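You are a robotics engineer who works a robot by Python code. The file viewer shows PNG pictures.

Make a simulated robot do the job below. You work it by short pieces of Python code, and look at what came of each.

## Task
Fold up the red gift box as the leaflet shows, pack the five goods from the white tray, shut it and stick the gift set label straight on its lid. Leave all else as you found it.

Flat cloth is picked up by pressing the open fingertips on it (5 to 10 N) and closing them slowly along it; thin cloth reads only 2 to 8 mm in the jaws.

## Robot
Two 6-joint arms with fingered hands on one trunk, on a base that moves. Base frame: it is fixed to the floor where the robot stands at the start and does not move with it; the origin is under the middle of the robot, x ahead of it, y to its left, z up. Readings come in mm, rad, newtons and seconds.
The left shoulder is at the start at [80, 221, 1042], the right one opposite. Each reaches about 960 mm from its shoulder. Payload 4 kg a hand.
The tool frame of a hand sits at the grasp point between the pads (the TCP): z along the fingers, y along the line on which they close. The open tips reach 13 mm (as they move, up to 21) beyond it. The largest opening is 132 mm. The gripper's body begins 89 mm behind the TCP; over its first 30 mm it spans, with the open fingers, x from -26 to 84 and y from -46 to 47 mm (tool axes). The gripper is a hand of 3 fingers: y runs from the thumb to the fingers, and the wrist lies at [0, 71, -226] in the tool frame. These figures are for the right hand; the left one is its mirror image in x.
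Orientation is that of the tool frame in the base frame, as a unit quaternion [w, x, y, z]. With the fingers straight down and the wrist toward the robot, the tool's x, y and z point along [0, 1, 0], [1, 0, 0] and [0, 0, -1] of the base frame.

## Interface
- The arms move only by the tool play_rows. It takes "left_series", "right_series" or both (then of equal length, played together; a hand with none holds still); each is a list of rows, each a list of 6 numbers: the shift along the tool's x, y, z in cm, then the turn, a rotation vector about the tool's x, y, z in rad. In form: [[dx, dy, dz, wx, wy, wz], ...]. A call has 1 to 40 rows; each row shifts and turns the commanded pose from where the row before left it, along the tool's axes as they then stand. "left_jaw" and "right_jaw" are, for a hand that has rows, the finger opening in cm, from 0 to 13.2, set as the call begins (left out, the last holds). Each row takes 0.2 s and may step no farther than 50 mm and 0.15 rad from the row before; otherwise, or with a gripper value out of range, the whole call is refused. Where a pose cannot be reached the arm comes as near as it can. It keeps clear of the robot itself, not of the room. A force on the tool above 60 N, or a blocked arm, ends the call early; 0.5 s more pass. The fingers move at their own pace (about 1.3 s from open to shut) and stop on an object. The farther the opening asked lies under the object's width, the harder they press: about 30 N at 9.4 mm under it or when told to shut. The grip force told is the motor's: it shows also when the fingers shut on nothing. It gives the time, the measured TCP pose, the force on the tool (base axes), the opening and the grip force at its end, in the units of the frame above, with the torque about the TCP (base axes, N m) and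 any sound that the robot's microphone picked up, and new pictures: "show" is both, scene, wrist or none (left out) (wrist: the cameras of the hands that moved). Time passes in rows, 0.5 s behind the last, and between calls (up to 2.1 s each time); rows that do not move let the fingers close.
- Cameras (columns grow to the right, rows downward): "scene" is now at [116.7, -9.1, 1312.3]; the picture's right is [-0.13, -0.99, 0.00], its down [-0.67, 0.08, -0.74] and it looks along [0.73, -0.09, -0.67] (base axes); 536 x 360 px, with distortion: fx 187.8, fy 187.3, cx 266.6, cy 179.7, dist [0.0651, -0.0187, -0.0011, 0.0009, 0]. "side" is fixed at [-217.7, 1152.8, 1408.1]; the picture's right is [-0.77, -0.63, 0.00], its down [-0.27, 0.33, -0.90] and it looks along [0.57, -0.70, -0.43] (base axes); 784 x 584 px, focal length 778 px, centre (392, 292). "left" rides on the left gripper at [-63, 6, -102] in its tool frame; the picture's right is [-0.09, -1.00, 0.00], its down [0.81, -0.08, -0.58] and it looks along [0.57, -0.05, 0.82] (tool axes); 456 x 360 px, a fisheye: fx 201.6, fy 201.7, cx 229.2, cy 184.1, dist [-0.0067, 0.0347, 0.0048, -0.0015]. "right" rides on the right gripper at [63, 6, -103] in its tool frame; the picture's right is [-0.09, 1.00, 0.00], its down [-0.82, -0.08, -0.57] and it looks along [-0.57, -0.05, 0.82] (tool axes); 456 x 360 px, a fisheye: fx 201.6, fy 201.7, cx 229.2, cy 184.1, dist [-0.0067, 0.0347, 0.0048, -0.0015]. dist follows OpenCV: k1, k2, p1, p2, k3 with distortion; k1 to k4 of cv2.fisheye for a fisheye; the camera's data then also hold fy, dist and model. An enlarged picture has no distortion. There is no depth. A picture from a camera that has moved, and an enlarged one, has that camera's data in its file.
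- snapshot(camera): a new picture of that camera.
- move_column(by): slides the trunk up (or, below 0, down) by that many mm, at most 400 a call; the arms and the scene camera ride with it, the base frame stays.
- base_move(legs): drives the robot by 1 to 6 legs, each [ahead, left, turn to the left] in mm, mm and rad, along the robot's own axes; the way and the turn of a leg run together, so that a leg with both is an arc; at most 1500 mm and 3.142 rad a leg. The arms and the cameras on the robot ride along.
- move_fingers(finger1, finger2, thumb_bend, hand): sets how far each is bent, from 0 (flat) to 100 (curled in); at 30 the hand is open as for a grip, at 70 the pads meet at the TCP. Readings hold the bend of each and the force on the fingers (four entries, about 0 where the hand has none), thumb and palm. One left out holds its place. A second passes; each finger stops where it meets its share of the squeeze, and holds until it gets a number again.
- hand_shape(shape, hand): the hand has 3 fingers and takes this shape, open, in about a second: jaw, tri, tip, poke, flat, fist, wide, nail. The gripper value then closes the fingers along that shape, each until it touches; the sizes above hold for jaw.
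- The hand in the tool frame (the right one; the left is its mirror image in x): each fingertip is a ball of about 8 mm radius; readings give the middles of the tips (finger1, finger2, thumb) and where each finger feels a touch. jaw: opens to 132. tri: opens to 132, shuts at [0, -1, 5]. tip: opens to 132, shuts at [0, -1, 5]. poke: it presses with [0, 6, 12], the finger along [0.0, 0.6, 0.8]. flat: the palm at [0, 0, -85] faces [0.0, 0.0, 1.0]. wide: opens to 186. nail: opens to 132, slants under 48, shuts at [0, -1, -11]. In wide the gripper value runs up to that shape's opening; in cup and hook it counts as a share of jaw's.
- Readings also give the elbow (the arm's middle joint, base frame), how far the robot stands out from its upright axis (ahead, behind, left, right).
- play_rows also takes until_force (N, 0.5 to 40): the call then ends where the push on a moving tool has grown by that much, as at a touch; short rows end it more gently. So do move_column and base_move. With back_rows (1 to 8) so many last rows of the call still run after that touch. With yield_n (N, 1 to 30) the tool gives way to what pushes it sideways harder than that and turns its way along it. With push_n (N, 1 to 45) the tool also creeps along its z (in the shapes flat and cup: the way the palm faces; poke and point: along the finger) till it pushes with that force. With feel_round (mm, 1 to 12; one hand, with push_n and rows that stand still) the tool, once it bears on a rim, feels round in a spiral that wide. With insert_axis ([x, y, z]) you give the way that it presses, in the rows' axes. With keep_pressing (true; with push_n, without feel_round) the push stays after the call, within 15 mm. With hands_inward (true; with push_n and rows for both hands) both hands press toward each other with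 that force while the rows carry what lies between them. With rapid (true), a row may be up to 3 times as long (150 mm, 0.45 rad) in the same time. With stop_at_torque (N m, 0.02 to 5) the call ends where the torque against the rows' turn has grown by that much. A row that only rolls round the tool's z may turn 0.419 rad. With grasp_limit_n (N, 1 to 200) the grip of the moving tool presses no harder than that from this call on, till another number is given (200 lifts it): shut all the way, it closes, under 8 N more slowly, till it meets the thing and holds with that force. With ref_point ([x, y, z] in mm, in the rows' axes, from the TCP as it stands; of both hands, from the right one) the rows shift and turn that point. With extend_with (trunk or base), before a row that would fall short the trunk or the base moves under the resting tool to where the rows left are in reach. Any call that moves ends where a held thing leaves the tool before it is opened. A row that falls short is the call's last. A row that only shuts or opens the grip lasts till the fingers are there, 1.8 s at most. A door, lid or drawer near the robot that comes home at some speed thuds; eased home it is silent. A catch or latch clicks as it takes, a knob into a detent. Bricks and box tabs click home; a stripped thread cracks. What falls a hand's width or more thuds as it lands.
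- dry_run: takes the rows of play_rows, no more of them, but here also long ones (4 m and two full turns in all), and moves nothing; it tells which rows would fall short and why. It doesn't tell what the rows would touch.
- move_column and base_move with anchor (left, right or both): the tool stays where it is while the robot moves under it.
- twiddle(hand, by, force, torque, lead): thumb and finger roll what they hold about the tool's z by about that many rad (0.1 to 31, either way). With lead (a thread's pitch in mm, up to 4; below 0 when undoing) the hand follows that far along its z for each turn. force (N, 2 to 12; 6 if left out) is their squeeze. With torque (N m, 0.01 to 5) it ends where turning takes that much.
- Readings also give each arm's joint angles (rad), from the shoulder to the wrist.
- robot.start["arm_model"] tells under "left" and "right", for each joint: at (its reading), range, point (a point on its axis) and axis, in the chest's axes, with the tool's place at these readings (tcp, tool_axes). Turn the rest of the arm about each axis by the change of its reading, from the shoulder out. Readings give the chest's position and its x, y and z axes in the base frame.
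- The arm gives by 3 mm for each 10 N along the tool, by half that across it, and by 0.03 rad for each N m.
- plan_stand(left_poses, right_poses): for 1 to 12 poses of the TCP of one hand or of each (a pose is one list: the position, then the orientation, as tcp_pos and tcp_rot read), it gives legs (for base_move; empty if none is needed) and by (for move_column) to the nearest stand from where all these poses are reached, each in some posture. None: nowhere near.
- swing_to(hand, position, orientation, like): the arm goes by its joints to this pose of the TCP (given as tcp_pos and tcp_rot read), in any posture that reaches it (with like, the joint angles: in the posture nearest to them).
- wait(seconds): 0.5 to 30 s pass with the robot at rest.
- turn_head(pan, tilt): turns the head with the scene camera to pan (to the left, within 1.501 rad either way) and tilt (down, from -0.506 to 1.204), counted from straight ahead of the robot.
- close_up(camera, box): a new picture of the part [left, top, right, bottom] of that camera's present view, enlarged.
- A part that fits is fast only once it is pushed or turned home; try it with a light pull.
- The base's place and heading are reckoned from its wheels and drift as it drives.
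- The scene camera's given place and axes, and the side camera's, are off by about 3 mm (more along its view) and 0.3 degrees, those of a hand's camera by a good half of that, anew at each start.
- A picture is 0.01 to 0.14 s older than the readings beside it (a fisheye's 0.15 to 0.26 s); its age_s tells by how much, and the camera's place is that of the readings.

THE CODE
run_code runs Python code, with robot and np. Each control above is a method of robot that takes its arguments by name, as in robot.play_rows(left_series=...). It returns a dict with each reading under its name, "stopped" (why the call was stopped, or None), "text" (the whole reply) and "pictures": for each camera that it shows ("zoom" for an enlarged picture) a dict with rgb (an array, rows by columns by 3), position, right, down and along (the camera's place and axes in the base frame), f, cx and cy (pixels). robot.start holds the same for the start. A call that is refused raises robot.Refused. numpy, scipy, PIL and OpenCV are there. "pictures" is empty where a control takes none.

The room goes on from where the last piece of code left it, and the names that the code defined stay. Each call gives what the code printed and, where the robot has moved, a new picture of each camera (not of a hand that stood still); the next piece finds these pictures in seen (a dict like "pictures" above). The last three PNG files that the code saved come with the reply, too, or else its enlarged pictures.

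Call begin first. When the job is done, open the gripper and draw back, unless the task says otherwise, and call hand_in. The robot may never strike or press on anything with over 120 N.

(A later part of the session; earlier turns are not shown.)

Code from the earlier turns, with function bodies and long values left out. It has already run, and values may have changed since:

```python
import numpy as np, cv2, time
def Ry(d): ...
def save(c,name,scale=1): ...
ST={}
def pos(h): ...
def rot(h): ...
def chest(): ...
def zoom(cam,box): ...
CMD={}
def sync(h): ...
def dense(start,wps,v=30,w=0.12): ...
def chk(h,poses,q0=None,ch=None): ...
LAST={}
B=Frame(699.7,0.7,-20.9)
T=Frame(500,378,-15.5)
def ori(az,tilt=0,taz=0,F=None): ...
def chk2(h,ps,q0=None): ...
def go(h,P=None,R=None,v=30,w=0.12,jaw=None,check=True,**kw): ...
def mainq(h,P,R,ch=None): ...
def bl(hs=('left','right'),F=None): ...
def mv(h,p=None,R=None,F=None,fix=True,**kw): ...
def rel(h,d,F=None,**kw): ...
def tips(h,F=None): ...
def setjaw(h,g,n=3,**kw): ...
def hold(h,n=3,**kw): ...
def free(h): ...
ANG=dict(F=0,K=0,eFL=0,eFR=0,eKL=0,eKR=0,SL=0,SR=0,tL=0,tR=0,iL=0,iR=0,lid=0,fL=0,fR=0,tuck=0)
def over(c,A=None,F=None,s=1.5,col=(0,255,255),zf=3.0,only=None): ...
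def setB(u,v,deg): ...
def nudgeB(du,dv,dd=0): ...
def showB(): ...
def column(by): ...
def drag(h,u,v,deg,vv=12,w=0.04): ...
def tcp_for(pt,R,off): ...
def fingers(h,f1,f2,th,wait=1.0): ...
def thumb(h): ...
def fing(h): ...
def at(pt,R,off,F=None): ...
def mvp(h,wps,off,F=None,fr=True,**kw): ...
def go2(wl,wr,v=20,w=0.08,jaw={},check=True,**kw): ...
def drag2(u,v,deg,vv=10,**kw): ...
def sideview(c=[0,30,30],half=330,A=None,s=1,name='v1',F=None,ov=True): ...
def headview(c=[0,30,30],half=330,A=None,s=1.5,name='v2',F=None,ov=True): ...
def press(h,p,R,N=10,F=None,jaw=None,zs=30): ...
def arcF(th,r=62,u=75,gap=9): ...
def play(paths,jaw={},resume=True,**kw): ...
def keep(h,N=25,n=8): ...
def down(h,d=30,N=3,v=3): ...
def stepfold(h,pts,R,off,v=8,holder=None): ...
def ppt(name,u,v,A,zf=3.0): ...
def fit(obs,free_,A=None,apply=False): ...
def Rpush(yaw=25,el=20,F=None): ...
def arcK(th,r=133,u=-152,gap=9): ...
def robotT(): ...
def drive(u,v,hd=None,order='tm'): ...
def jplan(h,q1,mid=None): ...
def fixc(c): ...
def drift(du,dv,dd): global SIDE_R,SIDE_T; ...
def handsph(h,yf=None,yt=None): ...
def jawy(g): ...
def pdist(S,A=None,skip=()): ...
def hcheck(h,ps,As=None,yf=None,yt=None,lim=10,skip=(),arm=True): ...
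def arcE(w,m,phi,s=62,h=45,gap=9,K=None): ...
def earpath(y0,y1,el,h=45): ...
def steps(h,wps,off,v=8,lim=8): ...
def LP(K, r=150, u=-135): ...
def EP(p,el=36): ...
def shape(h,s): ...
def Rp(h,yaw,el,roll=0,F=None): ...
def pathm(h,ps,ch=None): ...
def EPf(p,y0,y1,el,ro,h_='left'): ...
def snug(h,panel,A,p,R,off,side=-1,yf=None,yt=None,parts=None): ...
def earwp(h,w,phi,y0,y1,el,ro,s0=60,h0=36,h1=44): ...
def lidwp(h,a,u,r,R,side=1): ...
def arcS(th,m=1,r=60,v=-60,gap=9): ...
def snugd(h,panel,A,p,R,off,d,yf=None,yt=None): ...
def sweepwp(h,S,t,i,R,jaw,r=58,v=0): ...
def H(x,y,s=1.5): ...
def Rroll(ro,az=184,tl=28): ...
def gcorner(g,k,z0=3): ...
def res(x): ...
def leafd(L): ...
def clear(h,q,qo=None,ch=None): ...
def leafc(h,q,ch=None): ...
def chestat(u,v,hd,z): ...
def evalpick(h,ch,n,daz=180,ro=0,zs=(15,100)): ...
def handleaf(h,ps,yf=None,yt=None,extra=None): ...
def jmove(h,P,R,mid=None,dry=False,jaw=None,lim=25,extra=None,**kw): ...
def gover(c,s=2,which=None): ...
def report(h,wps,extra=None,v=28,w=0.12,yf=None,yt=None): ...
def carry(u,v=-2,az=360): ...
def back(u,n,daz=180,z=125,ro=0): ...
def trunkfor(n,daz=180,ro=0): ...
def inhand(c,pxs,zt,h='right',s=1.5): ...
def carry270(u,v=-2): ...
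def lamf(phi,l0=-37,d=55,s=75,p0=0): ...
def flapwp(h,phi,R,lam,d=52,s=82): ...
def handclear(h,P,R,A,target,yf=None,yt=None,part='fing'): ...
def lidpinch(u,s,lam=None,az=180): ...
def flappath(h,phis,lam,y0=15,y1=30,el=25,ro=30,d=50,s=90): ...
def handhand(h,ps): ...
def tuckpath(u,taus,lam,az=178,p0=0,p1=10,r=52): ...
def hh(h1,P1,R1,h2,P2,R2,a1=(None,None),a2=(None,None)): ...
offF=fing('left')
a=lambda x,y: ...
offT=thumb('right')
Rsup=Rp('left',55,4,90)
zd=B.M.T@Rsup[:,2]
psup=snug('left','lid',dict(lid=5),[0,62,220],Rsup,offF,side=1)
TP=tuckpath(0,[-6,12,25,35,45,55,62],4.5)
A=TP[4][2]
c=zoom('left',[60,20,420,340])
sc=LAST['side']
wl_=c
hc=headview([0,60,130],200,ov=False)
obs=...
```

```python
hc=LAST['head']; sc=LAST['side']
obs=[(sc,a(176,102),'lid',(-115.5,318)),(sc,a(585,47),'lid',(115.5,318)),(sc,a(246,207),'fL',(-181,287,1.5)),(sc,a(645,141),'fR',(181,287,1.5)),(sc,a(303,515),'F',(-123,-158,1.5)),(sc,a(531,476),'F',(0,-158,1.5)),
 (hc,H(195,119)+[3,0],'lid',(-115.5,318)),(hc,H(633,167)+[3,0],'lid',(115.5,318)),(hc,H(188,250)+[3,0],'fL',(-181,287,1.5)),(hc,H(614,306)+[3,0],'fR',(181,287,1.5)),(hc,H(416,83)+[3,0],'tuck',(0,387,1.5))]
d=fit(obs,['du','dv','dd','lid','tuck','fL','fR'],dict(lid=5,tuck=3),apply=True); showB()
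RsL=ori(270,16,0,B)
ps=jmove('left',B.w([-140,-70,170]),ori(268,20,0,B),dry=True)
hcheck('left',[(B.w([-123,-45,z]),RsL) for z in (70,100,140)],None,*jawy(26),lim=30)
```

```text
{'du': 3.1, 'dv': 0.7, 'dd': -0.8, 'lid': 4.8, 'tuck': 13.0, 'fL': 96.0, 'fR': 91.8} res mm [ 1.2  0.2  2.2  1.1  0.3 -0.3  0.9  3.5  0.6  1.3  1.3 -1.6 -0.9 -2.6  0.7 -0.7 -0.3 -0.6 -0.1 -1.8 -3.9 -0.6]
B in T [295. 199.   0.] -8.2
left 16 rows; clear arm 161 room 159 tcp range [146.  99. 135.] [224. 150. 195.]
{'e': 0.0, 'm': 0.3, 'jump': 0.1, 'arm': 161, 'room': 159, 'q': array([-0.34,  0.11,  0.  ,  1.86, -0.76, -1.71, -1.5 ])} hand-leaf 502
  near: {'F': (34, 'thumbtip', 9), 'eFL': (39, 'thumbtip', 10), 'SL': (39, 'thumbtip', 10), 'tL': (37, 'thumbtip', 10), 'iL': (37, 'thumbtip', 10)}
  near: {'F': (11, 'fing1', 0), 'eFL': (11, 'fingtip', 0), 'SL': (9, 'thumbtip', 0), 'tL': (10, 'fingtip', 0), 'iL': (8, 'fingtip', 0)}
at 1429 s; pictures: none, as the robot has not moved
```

```python
jmove('left',B.w([-140,-70,170]),ori(268,20,0,B),lim=20)
mv('left',[([-123,-45,105],RsL)],F=B,v=12); hold('left',2); mv('left',[-123,-42,100],F=B,v=4); bl('left',B)
r=rel('left',[0,0,-30],v=5,until_force=2); bl('left',B)
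if not r['stopped']:
    setjaw('left',0,n=6,grasp_limit_n=30); bl('left',B); sync('left')
    drag('left',295,140,1.5,vv=6,w=0.015); bl('left',B); sync('left')
headview([0,40,110],220); sideview([0,40,110],220)
```

```text
left 16 rows; clear arm 161 room 159 tcp range [146.  99. 135.] [224. 150. 195.]
{'e': 0.0, 'm': 0.3, 'jump': 0.1, 'arm': 161, 'room': 159, 'q': array([-0.34,  0.11,  0.  ,  1.86, -0.76, -1.71, -1.5 ])} hand-leaf 502
  near: {'F': (34, 'thumbtip', 9), 'eFL': (39, 'thumbtip', 10), 'SL': (39, 'thumbtip', 10), 'tL': (37, 'thumbtip', 10), 'iL': (37, 'thumbtip', 10)}
left p [-121.   -42.   101.1] cmd [-123.  -42.  100.] z [-0.01  0.27 -0.96] y [ 1.   -0.   -0.01] F [-0.5 -1.   0. ] gap 26.8 gf 0.0 ff [0.1, 0.1, 0.0, 0.0, 0.1, 0.0] m 0.36
left p [-121.5  -43.    70.8] cmd [-123.  -42.   70.] z [-0.01  0.27 -0.96] y [ 1.   -0.   -0.01] F [ 0.1 -1.  -0.6] gap 26.8 gf 0.0 ff [0.1, 0.0, 0.1, 0.1, 0.1, 0.0] m 0.43
left p [-122.3  -42.2   68.6] cmd [-123.  -42.   70.] z [ 0.    0.28 -0.96] y [ 1.   -0.01 -0.  ] F [0.5 0.1 0. ] gap 8.4 gf 30.1 ff [12.8, 14.3, 0.0, 0.1, 26.1, 0.0] m 0.43
left p [-122.7  -43.1   70.3] cmd [-122.3  -42.2   68.6] z [ 0.    0.28 -0.96] y [1. 0. 0.] F [0.6 1.4 0.1] gap 8.4 gf 29.9 ff [15.2, 12.7, 0.1, 0.0, 27.3, 0.1] m 0.22
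at 1444 s; pictures: scene, left, side, v2.png, v1.png
```

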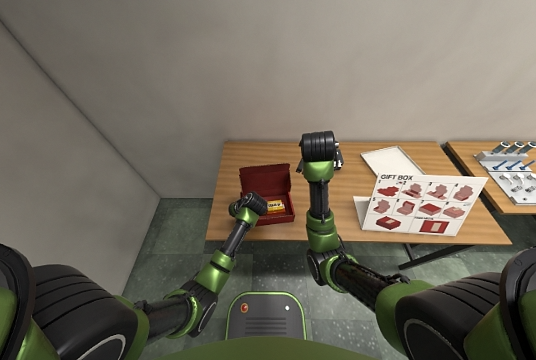

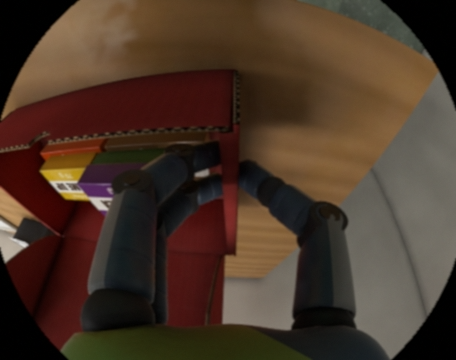

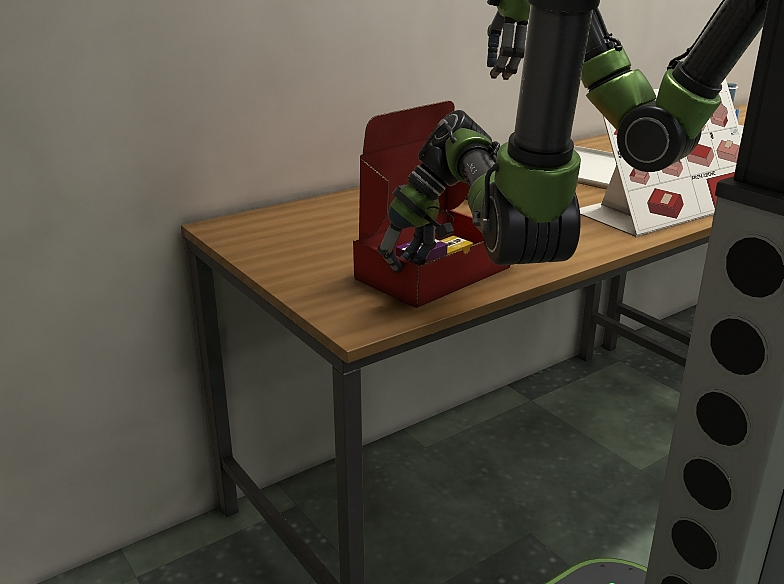

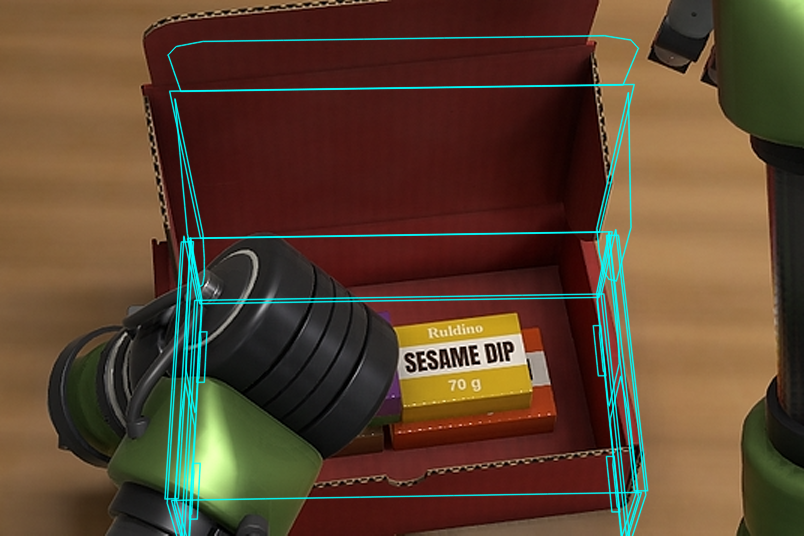

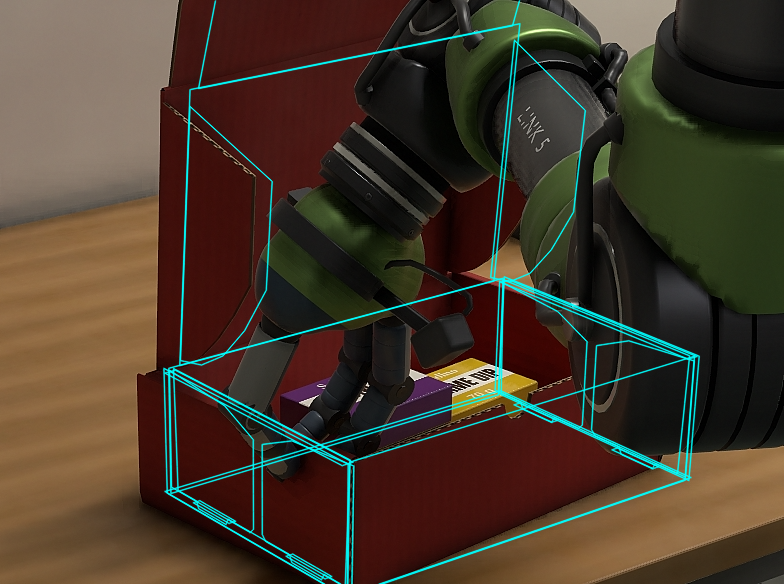

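```python
go('left',CMD['left'][0]+T.d([0,22,0]),ori(267,16,0),v=4,w=0.015); hold('left',2); sync('left')
setB(295,162,0)
headview([0,40,110],220); sideview([0,40,110],220); bl('left',B)
```

```text
left p [-122.6  -45.4   68.7] cmd [-122.6  -45.4   68.7] z [-0.    0.27 -0.96] y [ 1.   -0.05 -0.02] F [-0.8 -0.3 -0.2] gap 8.3 gf 29.4 ff [14.4, 13.5, 0.0, 0.0, 27.8, 0.1] m 0.29
at 1446 s; pictures: scene, left, side, v2.png, v1.png
```

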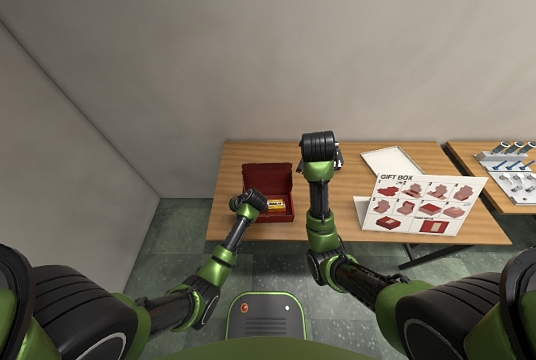

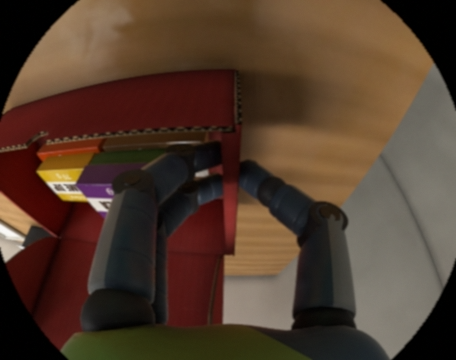

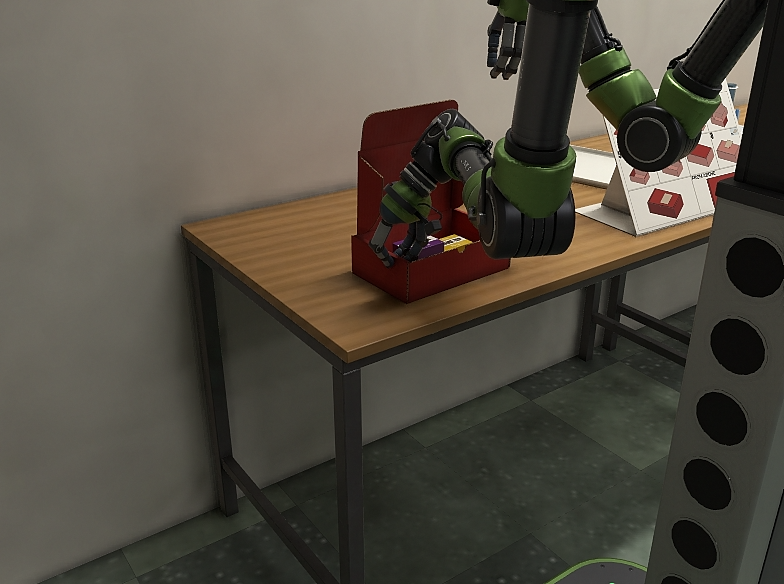

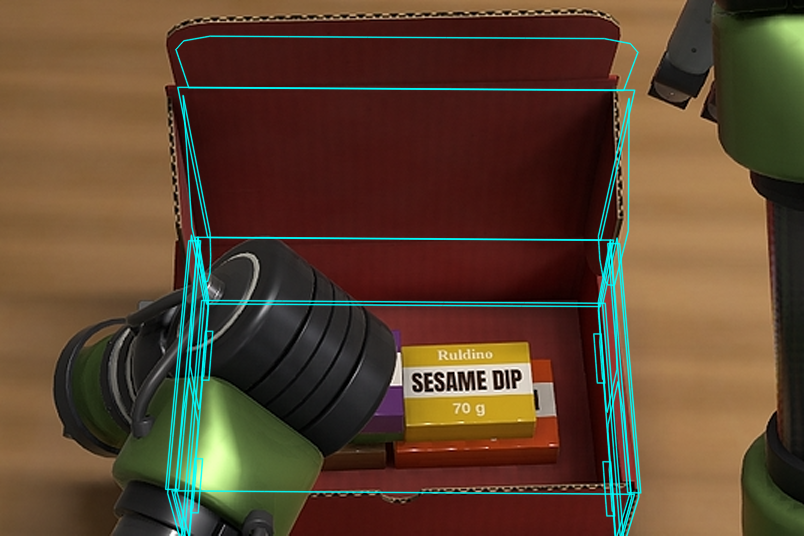

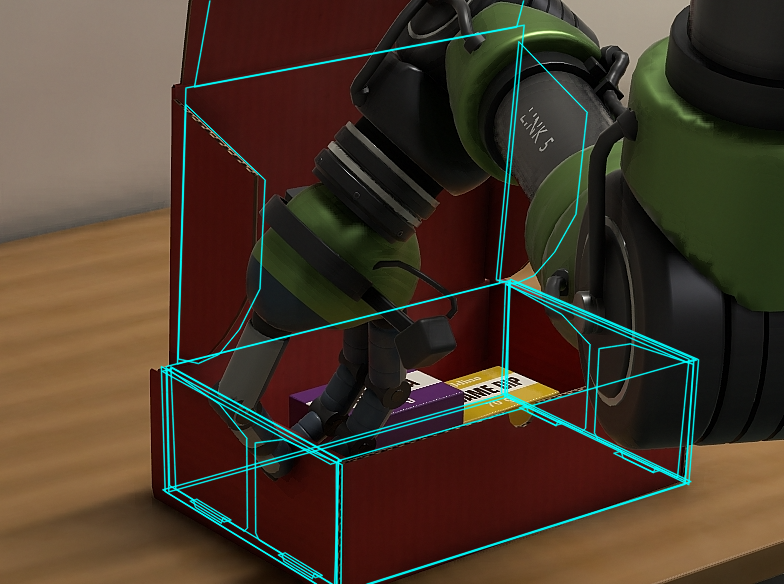

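```python
hc=LAST['head']; sc=LAST['side']; hb=np.array([3,0])
obs=[(sc,a(173,86),'lid',(-115.5,318)),(sc,a(259,176),'fL',(-181,287,1.5)),(sc,a(343,464),'F',(-123,-158,1.5)),(sc,a(520,410),'F',(0,-158,1.5)),
 (hc,H(166,86)+hb,'lid',(-115.5,318)),(hc,H(622,77)+hb,'lid',(115.5,318)),(hc,H(620,211)+hb,'fR',(181,287,1.5)),(hc,H(394,17)+hb,'tuck',(0,387,1.5)),(hc,H(400,494)+hb,'F',(0,-158,1.5)),(hc,H(633,485)+hb,'F',(123,-158,1.5))]
d=fit(obs,['du','dv','dd','lid','tuck','fL','fR'],apply=True); showB()
offP=np.array([0,0,4.5])
def tuckpinch(u,tau,lam,lead,az=180,r=55):
    A=dict(tuck=tau,lid=lam); p=ppt('tuck',u,318+r,A,1.5); t=lam+tau+lead
    return p,ori(az,abs(t),0 if t>0 else 180,B),A
l0,t0_=ANG['lid'],ANG['tuck']
sched=[(t0_,l0,0),(20,2,12),(35,-3,15),(50,-8,12),(65,-13,8),(80,-18,4),(92,-22,0),(100,-24,0)]
for u in (0,30,-30):
  for zc in (1450,1520,1380):
    ch=(np.r_[chest()[0][:2],zc],chest()[1])
    wp=[at(*tuckpinch(u,*s)[:2],offP,B) for s in sched]; ps=dense(wp[0],wp[1:],8,0.04); q0=mainq('right',*wp[0],ch)
    e,mm,j,qs=chk('right',ps,q0,ch); qs=np.array(qs)
    print(u,zc,'e %.3f m %.2f jump %.2f min|q6| %.2f'%(e,mm,j,np.abs(qs[:,5]).min()),qs[-1].round(2),'arm',round(min(clear('right',q,None,ch)[0] for q in qs[::3])) if zc==1450 else '')
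```

```text
{'du': -2.0, 'dv': 1.7, 'dd': 1.9, 'lid': 3.3, 'tuck': 11.6, 'fL': 97.1, 'fR': 92.2} res mm [ 1.8  0.7  0.   0.   0.1 -0.8  2.3 -1.6 -0.7 -1.5 -1.2 -1.4 -0.   1.4  0.  -0.  -0.3 -1.3 -1.6  0.7]
B in T [293.  163.7   0. ] 1.9
0 1450 e 0.000 m 0.23 jump 0.13 min|q6| 0.54 [-0.56  0.06  0.    1.46 -2.37 -0.72 -0.88] arm -42
0 1520 e 0.000 m 0.31 jump 0.12 min|q6| 0.55 [-0.56  0.11  0.    1.19 -2.51 -0.89 -0.68] arm 
0 1380 e 0.000 m 0.16 jump 0.14 min|q6| 0.52 [-0.56  0.05  0.    1.68 -2.17 -0.59 -1.14] arm 
30 1450 e 0.000 m 0.18 jump 0.15 min|q6| 0.47 [-0.49  0.02  0.    1.51 -2.43 -0.67 -0.81] arm -17
30 1520 e 0.000 m 0.25 jump 0.14 min|q6| 0.48 [-0.49  0.07  0.    1.24 -2.57 -0.85 -0.62] arm 
30 1380 e 0.000 m 0.12 jump 0.16 min|q6| 0.45 [-0.49  0.01  0.    1.72 -2.21 -0.53 -1.08] arm 
-30 1450 e 0.000 m 0.28 jump 0.12 min|q6| 0.60 [-0.62  0.1   0.    1.41 -2.33 -0.77 -0.94] arm -68
-30 1520 e 0.000 m 0.37 jump 0.11 min|q6| 0.61 [-0.62  0.16  0.    1.12 -2.46 -0.94 -0.73] arm 
-30 1380 e 0.000 m 0.21 jump 0.13 min|q6| 0.58 [-0.62  0.09  0.    1.63 -2.14 -0.64 -1.19] arm
at 1446 s; pictures: none, as the robot has not moved
```

```python
ANG.update(fL=96,fR=92.5)
for u in (50,65,75):
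  for zc in (1450,1500):
    ch=(np.r_[chest()[0][:2],zc],chest()[1])
    wp=[at(*tuckpinch(u,*s)[:2],offP,B) for s in sched]; ps=dense(wp[0],wp[1:],8,0.04); q0=mainq('right',*wp[0],ch)
    e,mm,j,qs=chk('right',ps,q0,ch); qs=np.array(qs); ql=mainq('left',*CMD['left'],ch)
    print(u,zc,'e %.3f m %.2f jump %.2f min|q6| %.2f'%(e,mm,j,np.abs(qs[:,5]).min()),qs[-1].round(2),'arm',[round(clear('right',q,ql,ch)[0]) for q in qs[::6]],round(clear('right',qs[-1],ql,ch)[0]))
wp=[at(*tuckpinch(70,*s)[:2],offP,B) for s in sched]
hcheck('right',wp,[tuckpinch(70,*s)[2] for s in sched],9,-10.5,lim=30,arm=False); print(handhand('right',wp))
```

```text
50 1450 e 0.000 m 0.15 jump 0.16 min|q6| 0.43 [-0.45 -0.    0.    1.54 -2.48 -0.64 -0.76] arm [99, 84, 54, 24, 3] 15
50 1500 e 0.000 m 0.19 jump 0.15 min|q6| 0.43 [-0.45  0.03  0.    1.35 -2.58 -0.76 -0.62] arm [108, 84, 54, 24, 3] 15
65 1450 e 0.000 m 0.12 jump 0.18 min|q6| 0.39 [-0.41 -0.02  0.    1.55 -2.52 -0.62 -0.71] arm [107, 93, 64, 36, 17] 28
65 1500 e 0.000 m 0.16 jump 0.17 min|q6| 0.40 [-0.41  0.01  0.    1.37 -2.62 -0.74 -0.58] arm [116, 93, 64, 36, 17] 28
75 1450 e 0.000 m 0.10 jump 0.19 min|q6| 0.36 [-0.38 -0.03  0.    1.57 -2.55 -0.6  -0.67] arm [113, 99, 71, 44, 26] 36
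75 1500 e 0.000 m 0.14 jump 0.18 min|q6| 0.37 [-0.38  0.    0.    1.38 -2.65 -0.73 -0.54] arm [121, 99, 71, 44, 26] 36
  near: {'tuck': (-1, 'fingtip', 2), 'fR': (21, 'fing1', 7)}
[95, 84, 57, 40, 27, 21, 22, 32]
at 1446 s; pictures: none, as the robot has not moved
```

```python
setjaw('left',24,n=4); free('left')
RsL2=B.M@Ry(-14)@B.M.T@ori(270,16,0,B); print((B.M.T@RsL2).round(2), pathm('left',[(B.w([-124,-43,68]),RsL2)]))
hcheck('left',[(B.w([-124,-43,68]),RsL2)],None,*jawy(24),lim=20)
go('left',B.w([-124.5,-43,68]),RsL2,v=4,w=0.06); setjaw('left',0,n=6,grasp_limit_n=24); sync('left'); bl('left',B)
UP=55
p,R,A=tuckpinch(UP,*sched[0]); zt=B.M.T@R[:,2]
w=[at(p-45*zt+[0,0,10],R,offP,B)]; c,hl,w_,ge=report('right',w)
mvp('right',[(p-45*zt+[0,0,10],R)],offP,B); hold('right',2); mvp('right',[(p-38*zt,R)],offP,B,v=5); bl('right',B)
c=zoom('right',[80,20,380,320]); save(over(c,s=1.5),'v1'); headview([0,40,110],220)
```

```text
[[-0.07  0.97  0.23]
 [ 0.96 -0.    0.28]
 [ 0.27  0.24 -0.93]] (0.35, array([[-0.308,  0.037,  0.   ,  1.696, -0.513, -1.659, -1.172]]))
  near: {'F': (15, 'fing2', 0), 'eFL': (9, 'fingtip', 0), 'SL': (8, 'thumbtip', 0), 'tL': (7, 'fingtip', 0), 'iL': (5, 'fingtip', 0)}
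left p [-123.6  -43.6   68.6] cmd [-123.6  -43.6   68.6] z [ 0.23  0.28 -0.93] y [ 0.97 -0.    0.24] F [-0.3  0.2  0.3] gap 6.9 gf 24.0 ff [9.4, 11.3, 0.0, 0.1, 21.8, 0.1] m 0.34
  near: {}
4 {'e': 0.0, 'm': 0.09, 'jump': 0.07, 'arm': 143, 'room': 289, 'q': array([-0.37,  0.4 ,  0.  ,  2.01, -0.29, -1.49, -2.91])} hand-leaf 336 good-box 999
right p [ 57.   46.  332.9] cmd [ 55.   47.7 331.5] z [-0.    0.26 -0.97] y [ 0.   -0.97 -0.26] F [-0.5 -0.1 -0.3] gap 34.6 gf 0.0 ff [0.0, 0.0, 0.0, 0.0, 0.0, 0.0] m 0.1
at 1455 s; pictures: scene, right, left, side, v1.png, v2.png
```

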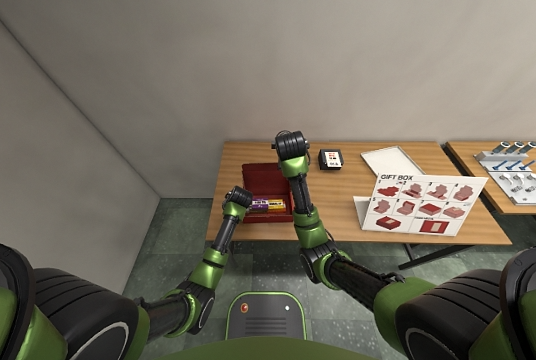

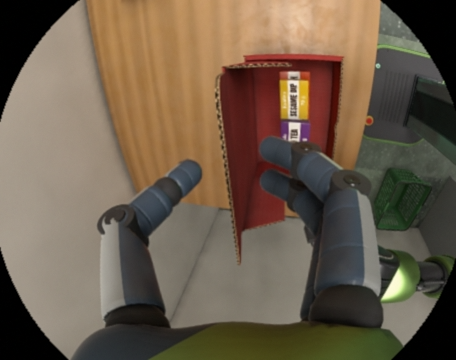

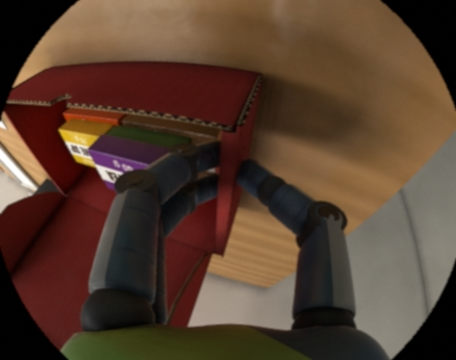

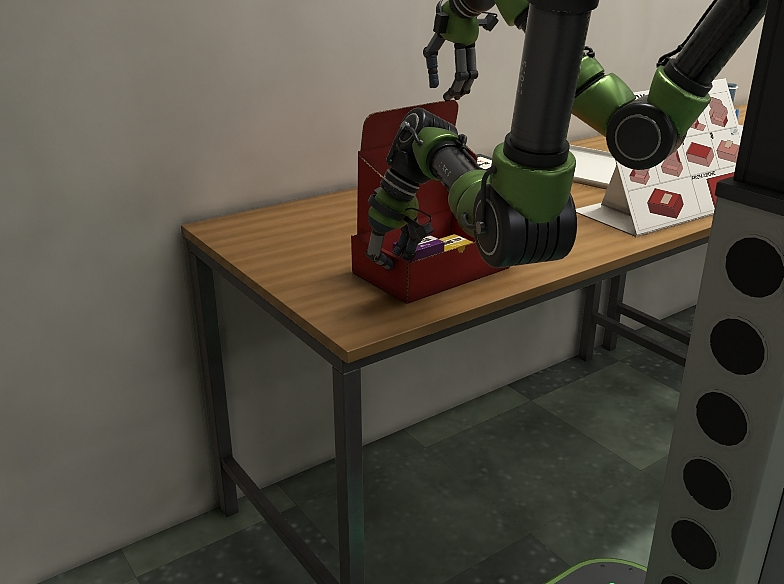

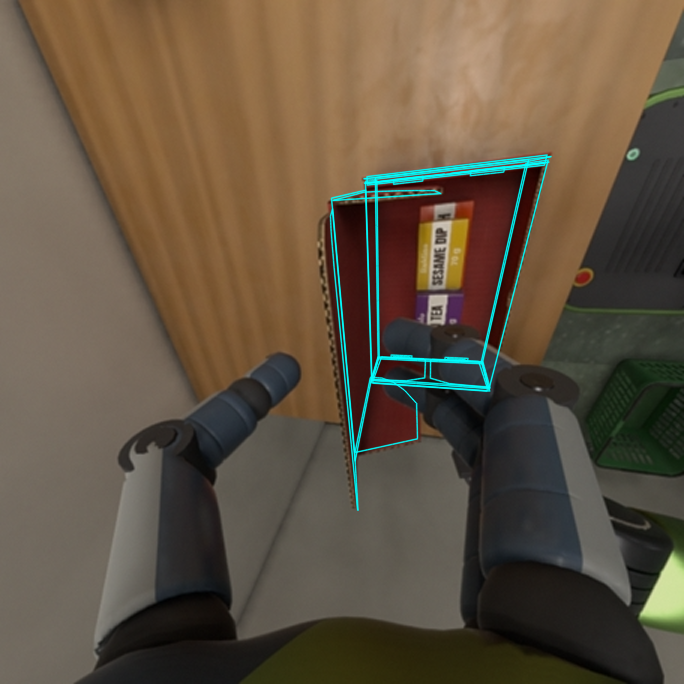

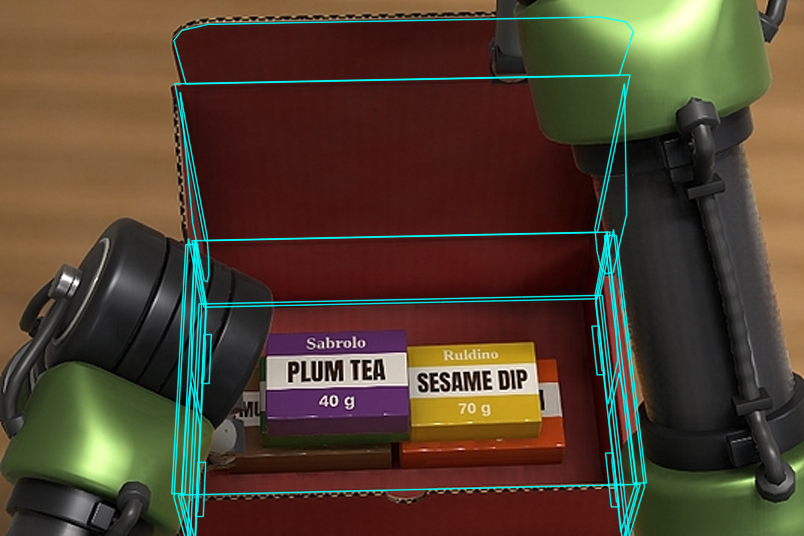

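```python
UP=35
wp=[at(*tuckpinch(UP,*s)[:2],offP,B) for s in sched]; ps=dense(wp[0],wp[1:],8,0.04); e,mm,j,qs=chk('right',ps,mainq('right',*wp[0])); print(e,mm,j,[round(clear('right',q)[0]) for q in qs[::5]],handhand('right',wp))
sync('left'); keep('left',8)
p,R,A=tuckpinch(UP,*sched[0])
mvp('right',[(p-30*zt+[0,1.5,0],R)],offP,B,v=8); mvp('right',[(p+[0,1,0],R)],offP,B,v=5,until_force=3); bl('right',B)
setjaw('right',0,n=7,grasp_limit_n=30); bl('right',B); print(ST['right_touch']); sync('right')
ok=steps('right',[(s,tuckpinch(UP,*s)[:2]) for s in sched[1:4]],offP,lim=16)
A=tuckpinch(UP,*sched[3])[2]; sideview([0,60,170],170,A); c=zoom('right',[80,20,380,320]); save(over(c,A,s=1.5),'v2'); print(ST['right_touch'],ST['right_finger_gap'])
```

```text
7.22212118860326e-05 0.1731407562569811 0.14979790502397794 [118, 99, 81, 60, 44, 40] [101, 92, 66, 52, 43, 40, 43, 51]
left p [-122.6  -42.9   67.6] cmd [-122.6  -42.9   67.6] z [ 0.23  0.28 -0.93] y [ 0.97 -0.    0.24] F [-1.1 -3.1  5.6] gap 7.4 gf 24.4 ff [11.4, 12.6, 0.1, 0.1, 25.6, 0.1] m 0.35
right p [ 34.9  59.7 294.5] cmd [ 35.   58.5 294.7] z [-0.    0.26 -0.97] y [ 0.   -0.97 -0.26] F [ 0.3  0.3 -0.6] gap 34.6 gf 0.0 ff [0.1, 0.0, 0.0, 0.1, 0.0, 0.1] m 0.16
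right p [ 34.7  58.7 294.8] cmd [ 35.   58.5 294.7] z [-0.    0.26 -0.97] y [ 0.   -0.97 -0.26] F [-0.1  0.1  0.2] gap 0.0 gf 30.6 ff [15.3, 12.8, 0.0, 0.0, 27.4, 0.0] m 0.16
[[11.3, 1.5, 5.9], [-12.3, 1.8, 4.6], [-0.1, -0.8, 3.3]]
(20, 2, 12) F [ 0.3 -1.4  2.8] [17.3, 15.2, 0.0, 0.0, 32.2, 0.1] at [ 34.8  56.  287.9] | other [-0.4 -3.3  6.4]
(35, -3, 15) F [ 0.9 -1.7  5.8] [17.3, 14.9, 0.1, 0.0, 33.0, 0.0] at [ 34.4  60.8 284.7] | other [-0.  -2.9  7.9]
(50, -8, 12) F [ 2.3 -1.4  6.8] [15.8, 13.7, 0.0, 0.1, 32.4, 0.1] at [ 34.2  67.5 278.4] | other [-0.2 -2.9  6.9]
[[11.7, 1.1, 6.7], [-11.7, 1.8, 4.9], [0.0, -2.8, 2.0]] 0.0
at 1471 s; pictures: scene, right, side, v1.png, v2.png
```

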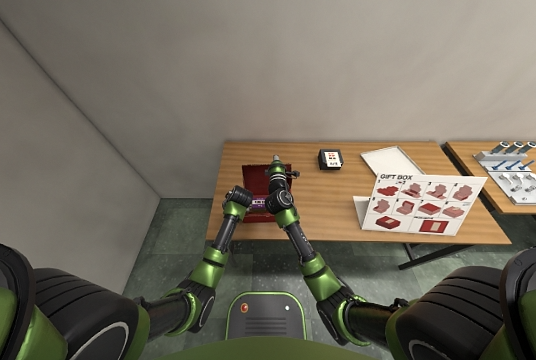

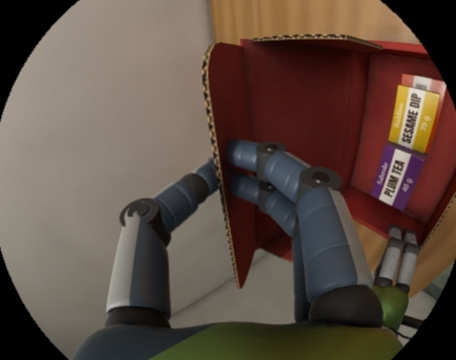

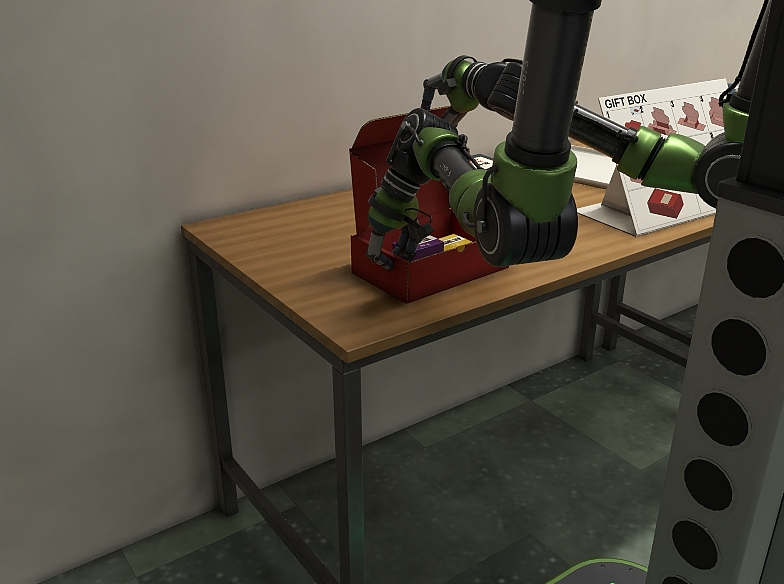

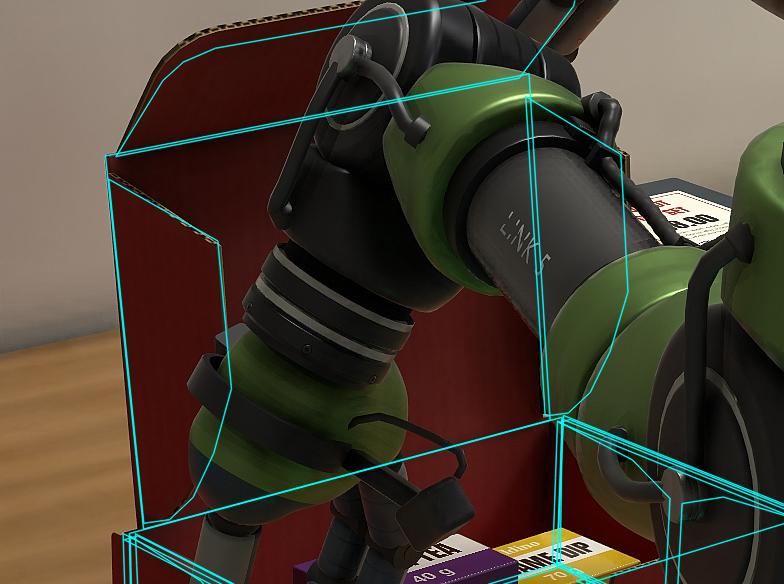

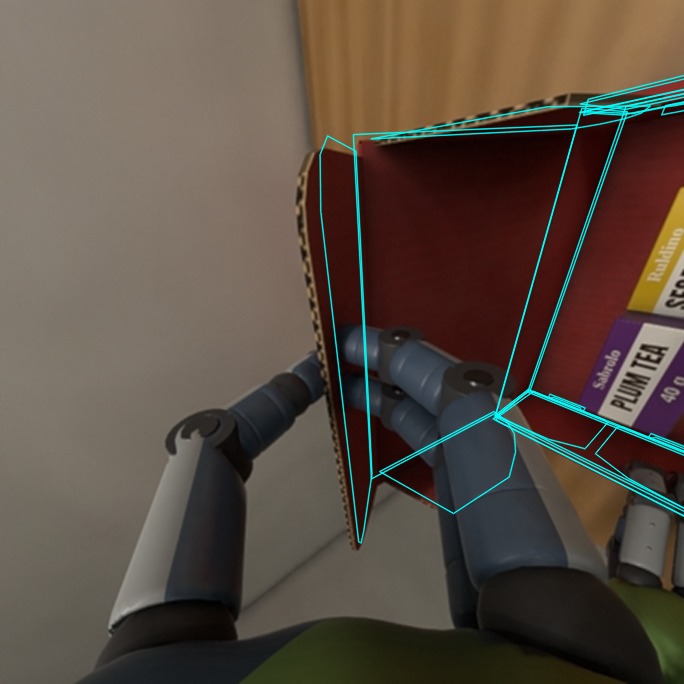

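```python
ok=steps('right',[(s,tuckpinch(UP,*s)[:2]) for s in sched[4:]],offP,lim=16)
A=tuckpinch(UP,*sched[-1])[2]; sideview([0,80,170],170,A); c=zoom('right',[80,20,380,320]); wr=c; save(over(c,A,s=1.5),'v2'); print(ST['right_touch'],ST['right_finger_gap']); headview([0,60,150],200,A,name='v3')
```

```text
(65, -13, 8) F [ 0.2 -1.4  5.5] [16.7, 13.7, 0.1, 0.0, 33.5, 0.0] at [ 33.6  75.  267.6] | other [-0.1 -2.7  6.7]
(80, -18, 4) F [-0.6 -0.9  4.4] [16.2, 13.6, 0.1, 0.0, 33.1, 0.0] at [ 34.3  83.1 255. ] | other [ 0.  -3.2  7.9]
(92, -22, 0) F [ 0.5 -0.9  3.6] [16.0, 13.5, 0.0, 0.0, 32.7, 0.1] at [ 33.2  89.8 244.9] | other [ 1.1 -3.9  7.4]
(100, -24, 0) F [-2.  -1.3  3.1] [16.0, 13.3, 0.0, 0.0, 32.3, 0.0] at [ 33.4  94.3 237.4] | other [ 1.  -3.8  7.3]
[[10.5, 0.4, 4.8], [-11.9, 1.3, 3.6], [-0.1, -0.8, 3.2]] 0.0
at 1478 s; pictures: scene, right, side, v1.png, v2.png, v3.png
```

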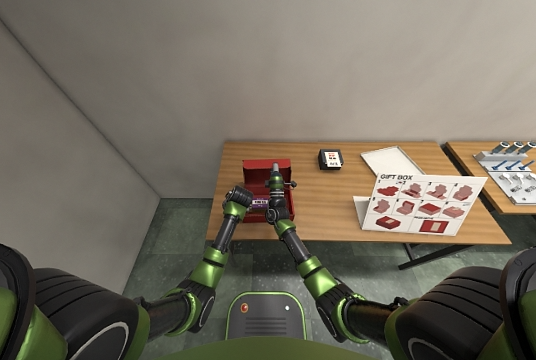

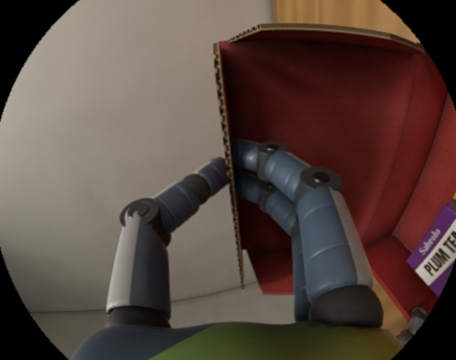

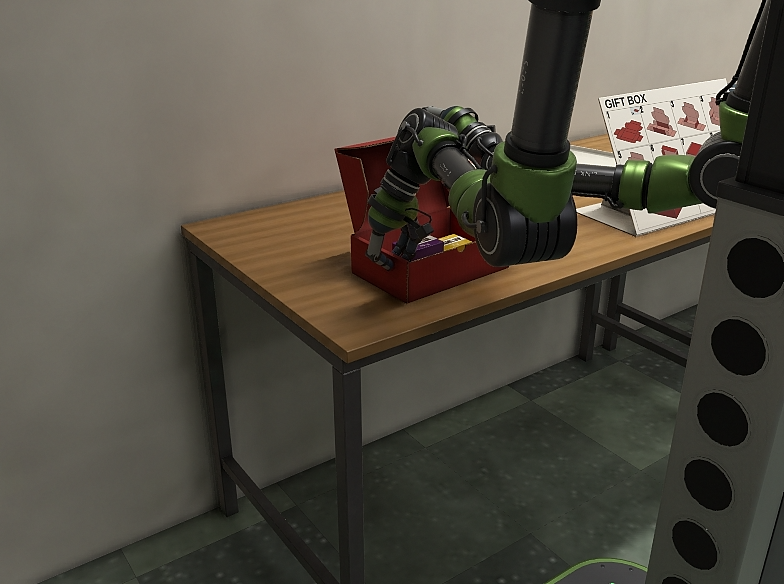

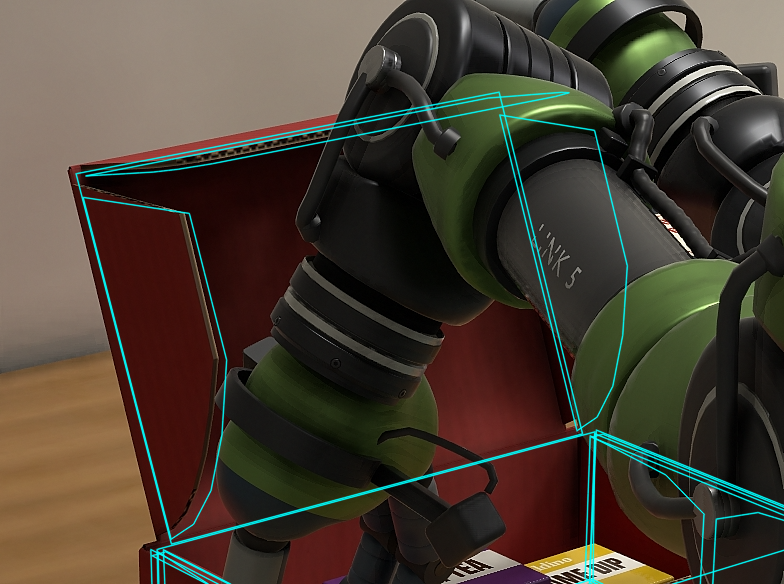

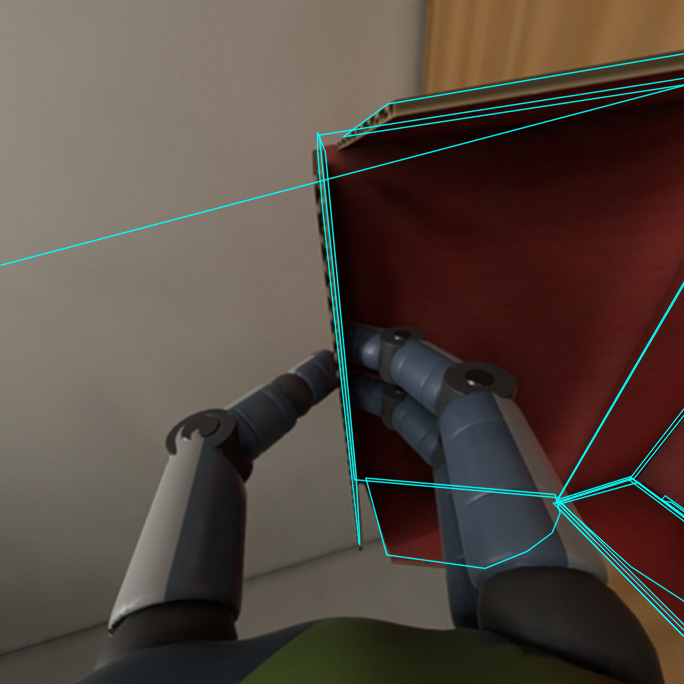

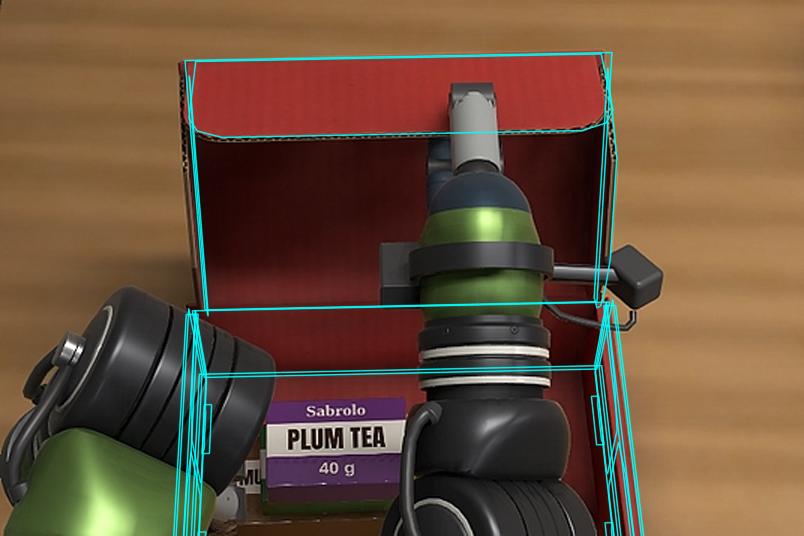

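```python
sch2=[(90,-20,0),(80,-14,0),(73,-6,0),(73,4,0),(73,12,-3),(73,5,0)]
wp=[at(*tuckpinch(UP,*s)[:2],offP,B) for s in sch2]; print(chk2('right',dense(CMD['right'],wp,8,0.04)),handhand('right',wp))
ok=steps('right',[(s,tuckpinch(UP,*s)[:2]) for s in sch2],offP,lim=12)
setjaw('right',40,n=6); p,R,A=tuckpinch(UP,*sch2[-1]); zt=B.M.T@R[:,2]
mvp('right',[(p-45*zt+[20,0,0],R)],offP,B,v=10)
sideview([0,60,170],170,A); c=zoom('right',[80,20,380,320]); wr=c; save(over(c,A,s=1.5),'v2'); headview([0,40,150],200,A,name='v3')
```

```text
{'e': 0.0, 'm': 0.39, 'jump': 0.11, 'arm': 28, 'room': 161, 'q': array([-0.59, -0.17,  0.  ,  1.71, -2.37, -0.75, -0.91])} [43, 40, 31, 29, 41, 30]
(90, -20, 0) F [-2.6 -0.7  2. ] [16.5, 13.4, 0.1, 0.1, 31.4, 0.0] at [ 34.   84.  244.8] | other [ 0.7 -2.1  7.8]
(80, -14, 0) F [-0.4 -0.8  0.6] [17.3, 13.5, 0.0, 0.1, 30.7, 0.1] at [ 33.5  71.6 253.6] | other [ 1.  -2.2  8. ]
(73, -6, 0) F [ 1.9 -0.2 -0.1] [17.1, 13.1, 0.0, 0.0, 29.9, 0.0] at [ 32.8  48.8 255.3] | other [-1.  -1.8  7.6]
(73, 4, 0) F [1.1 0.6 0.1] [16.6, 12.4, 0.0, 0.1, 28.2, 0.0] at [ 34.9  20.1 248. ] | other [-0.9 -1.   6.6]
(73, 12, -3) F [2.3 0.3 0.4] [15.8, 12.4, 0.0, 0.1, 28.8, 0.0] at [ 34.   -4.6 238.1] | other [-1.  -1.9  7.4]
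(73, 5, 0) F [ 2.9 -0.1  0.7] [16.4, 12.6, 0.1, 0.0, 29.5, 0.0] at [ 33.6  14.2 245.1] | other [-3.  -1.4  8.5]
at 1494 s; pictures: scene, right, side, v1.png, v2.png, v3.png
```

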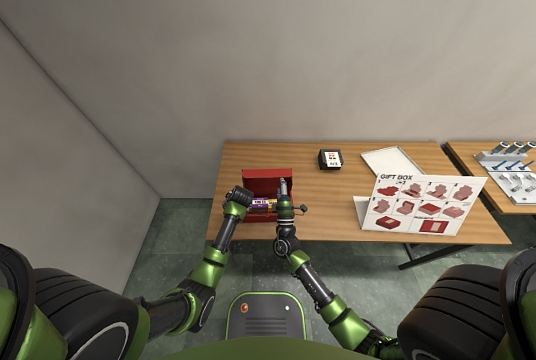

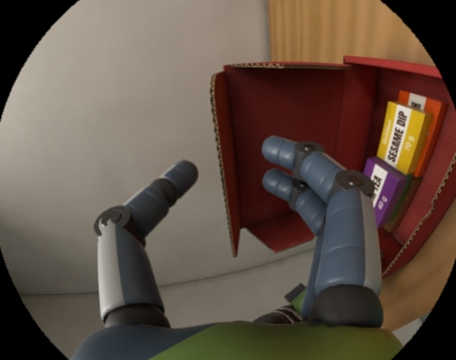

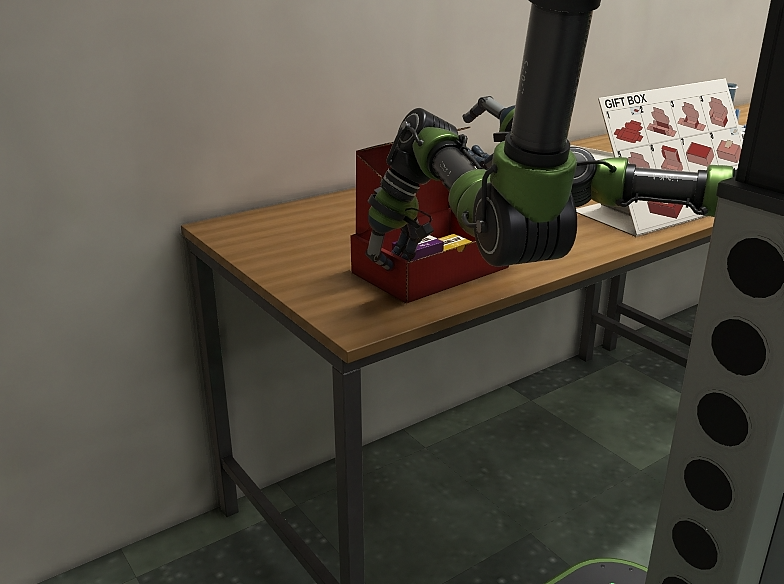

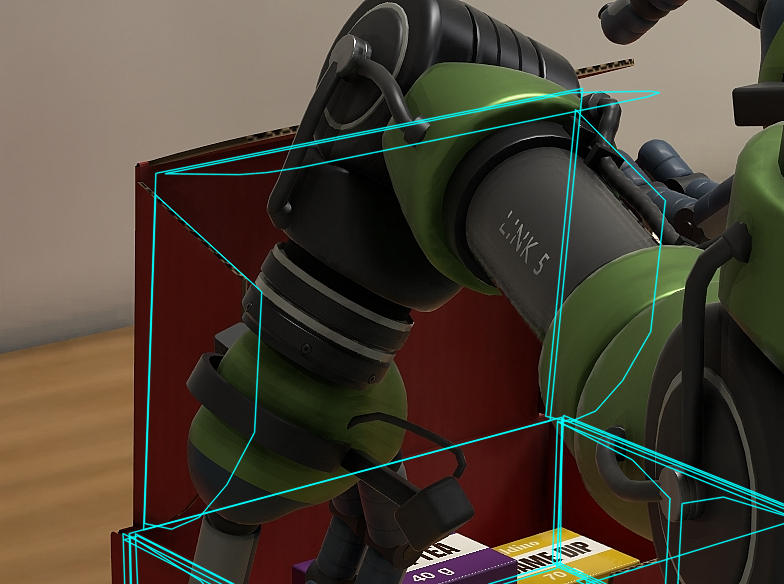

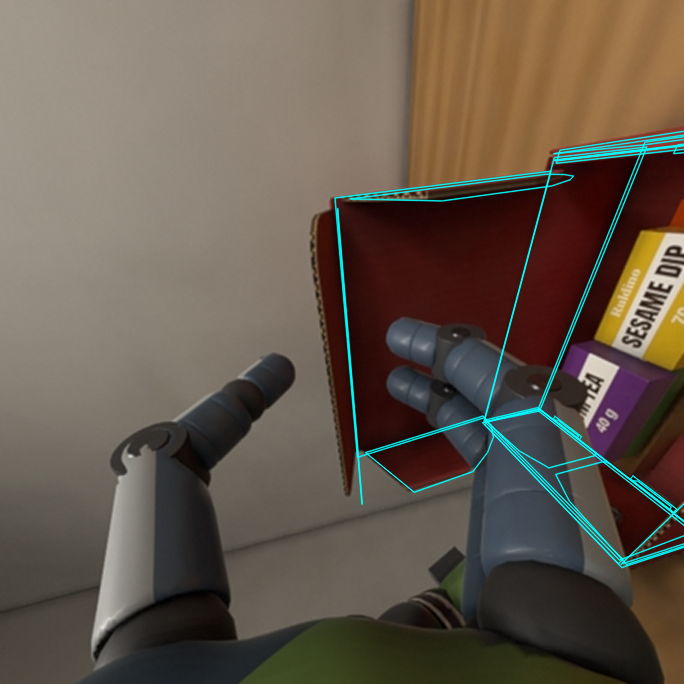

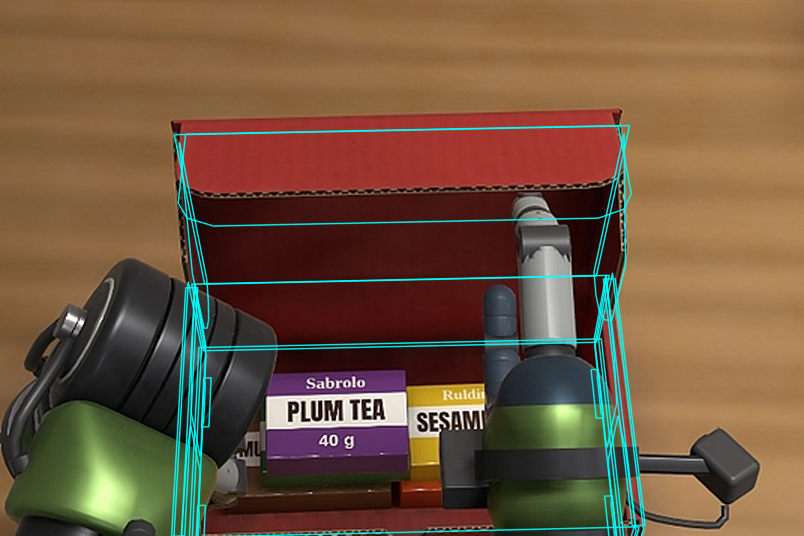

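```python
ANG.update(lid=2,tuck=65)
c=zoom('right',[195,20,445,130]); wr=c; save(c,'v1',2); save(over(c,s=2),'v2'); print(B.l(c['position']))
```

```text
[ 120.729 -133.993  277.5  ]
at 1494 s; pictures: v1.png, v2.png
```

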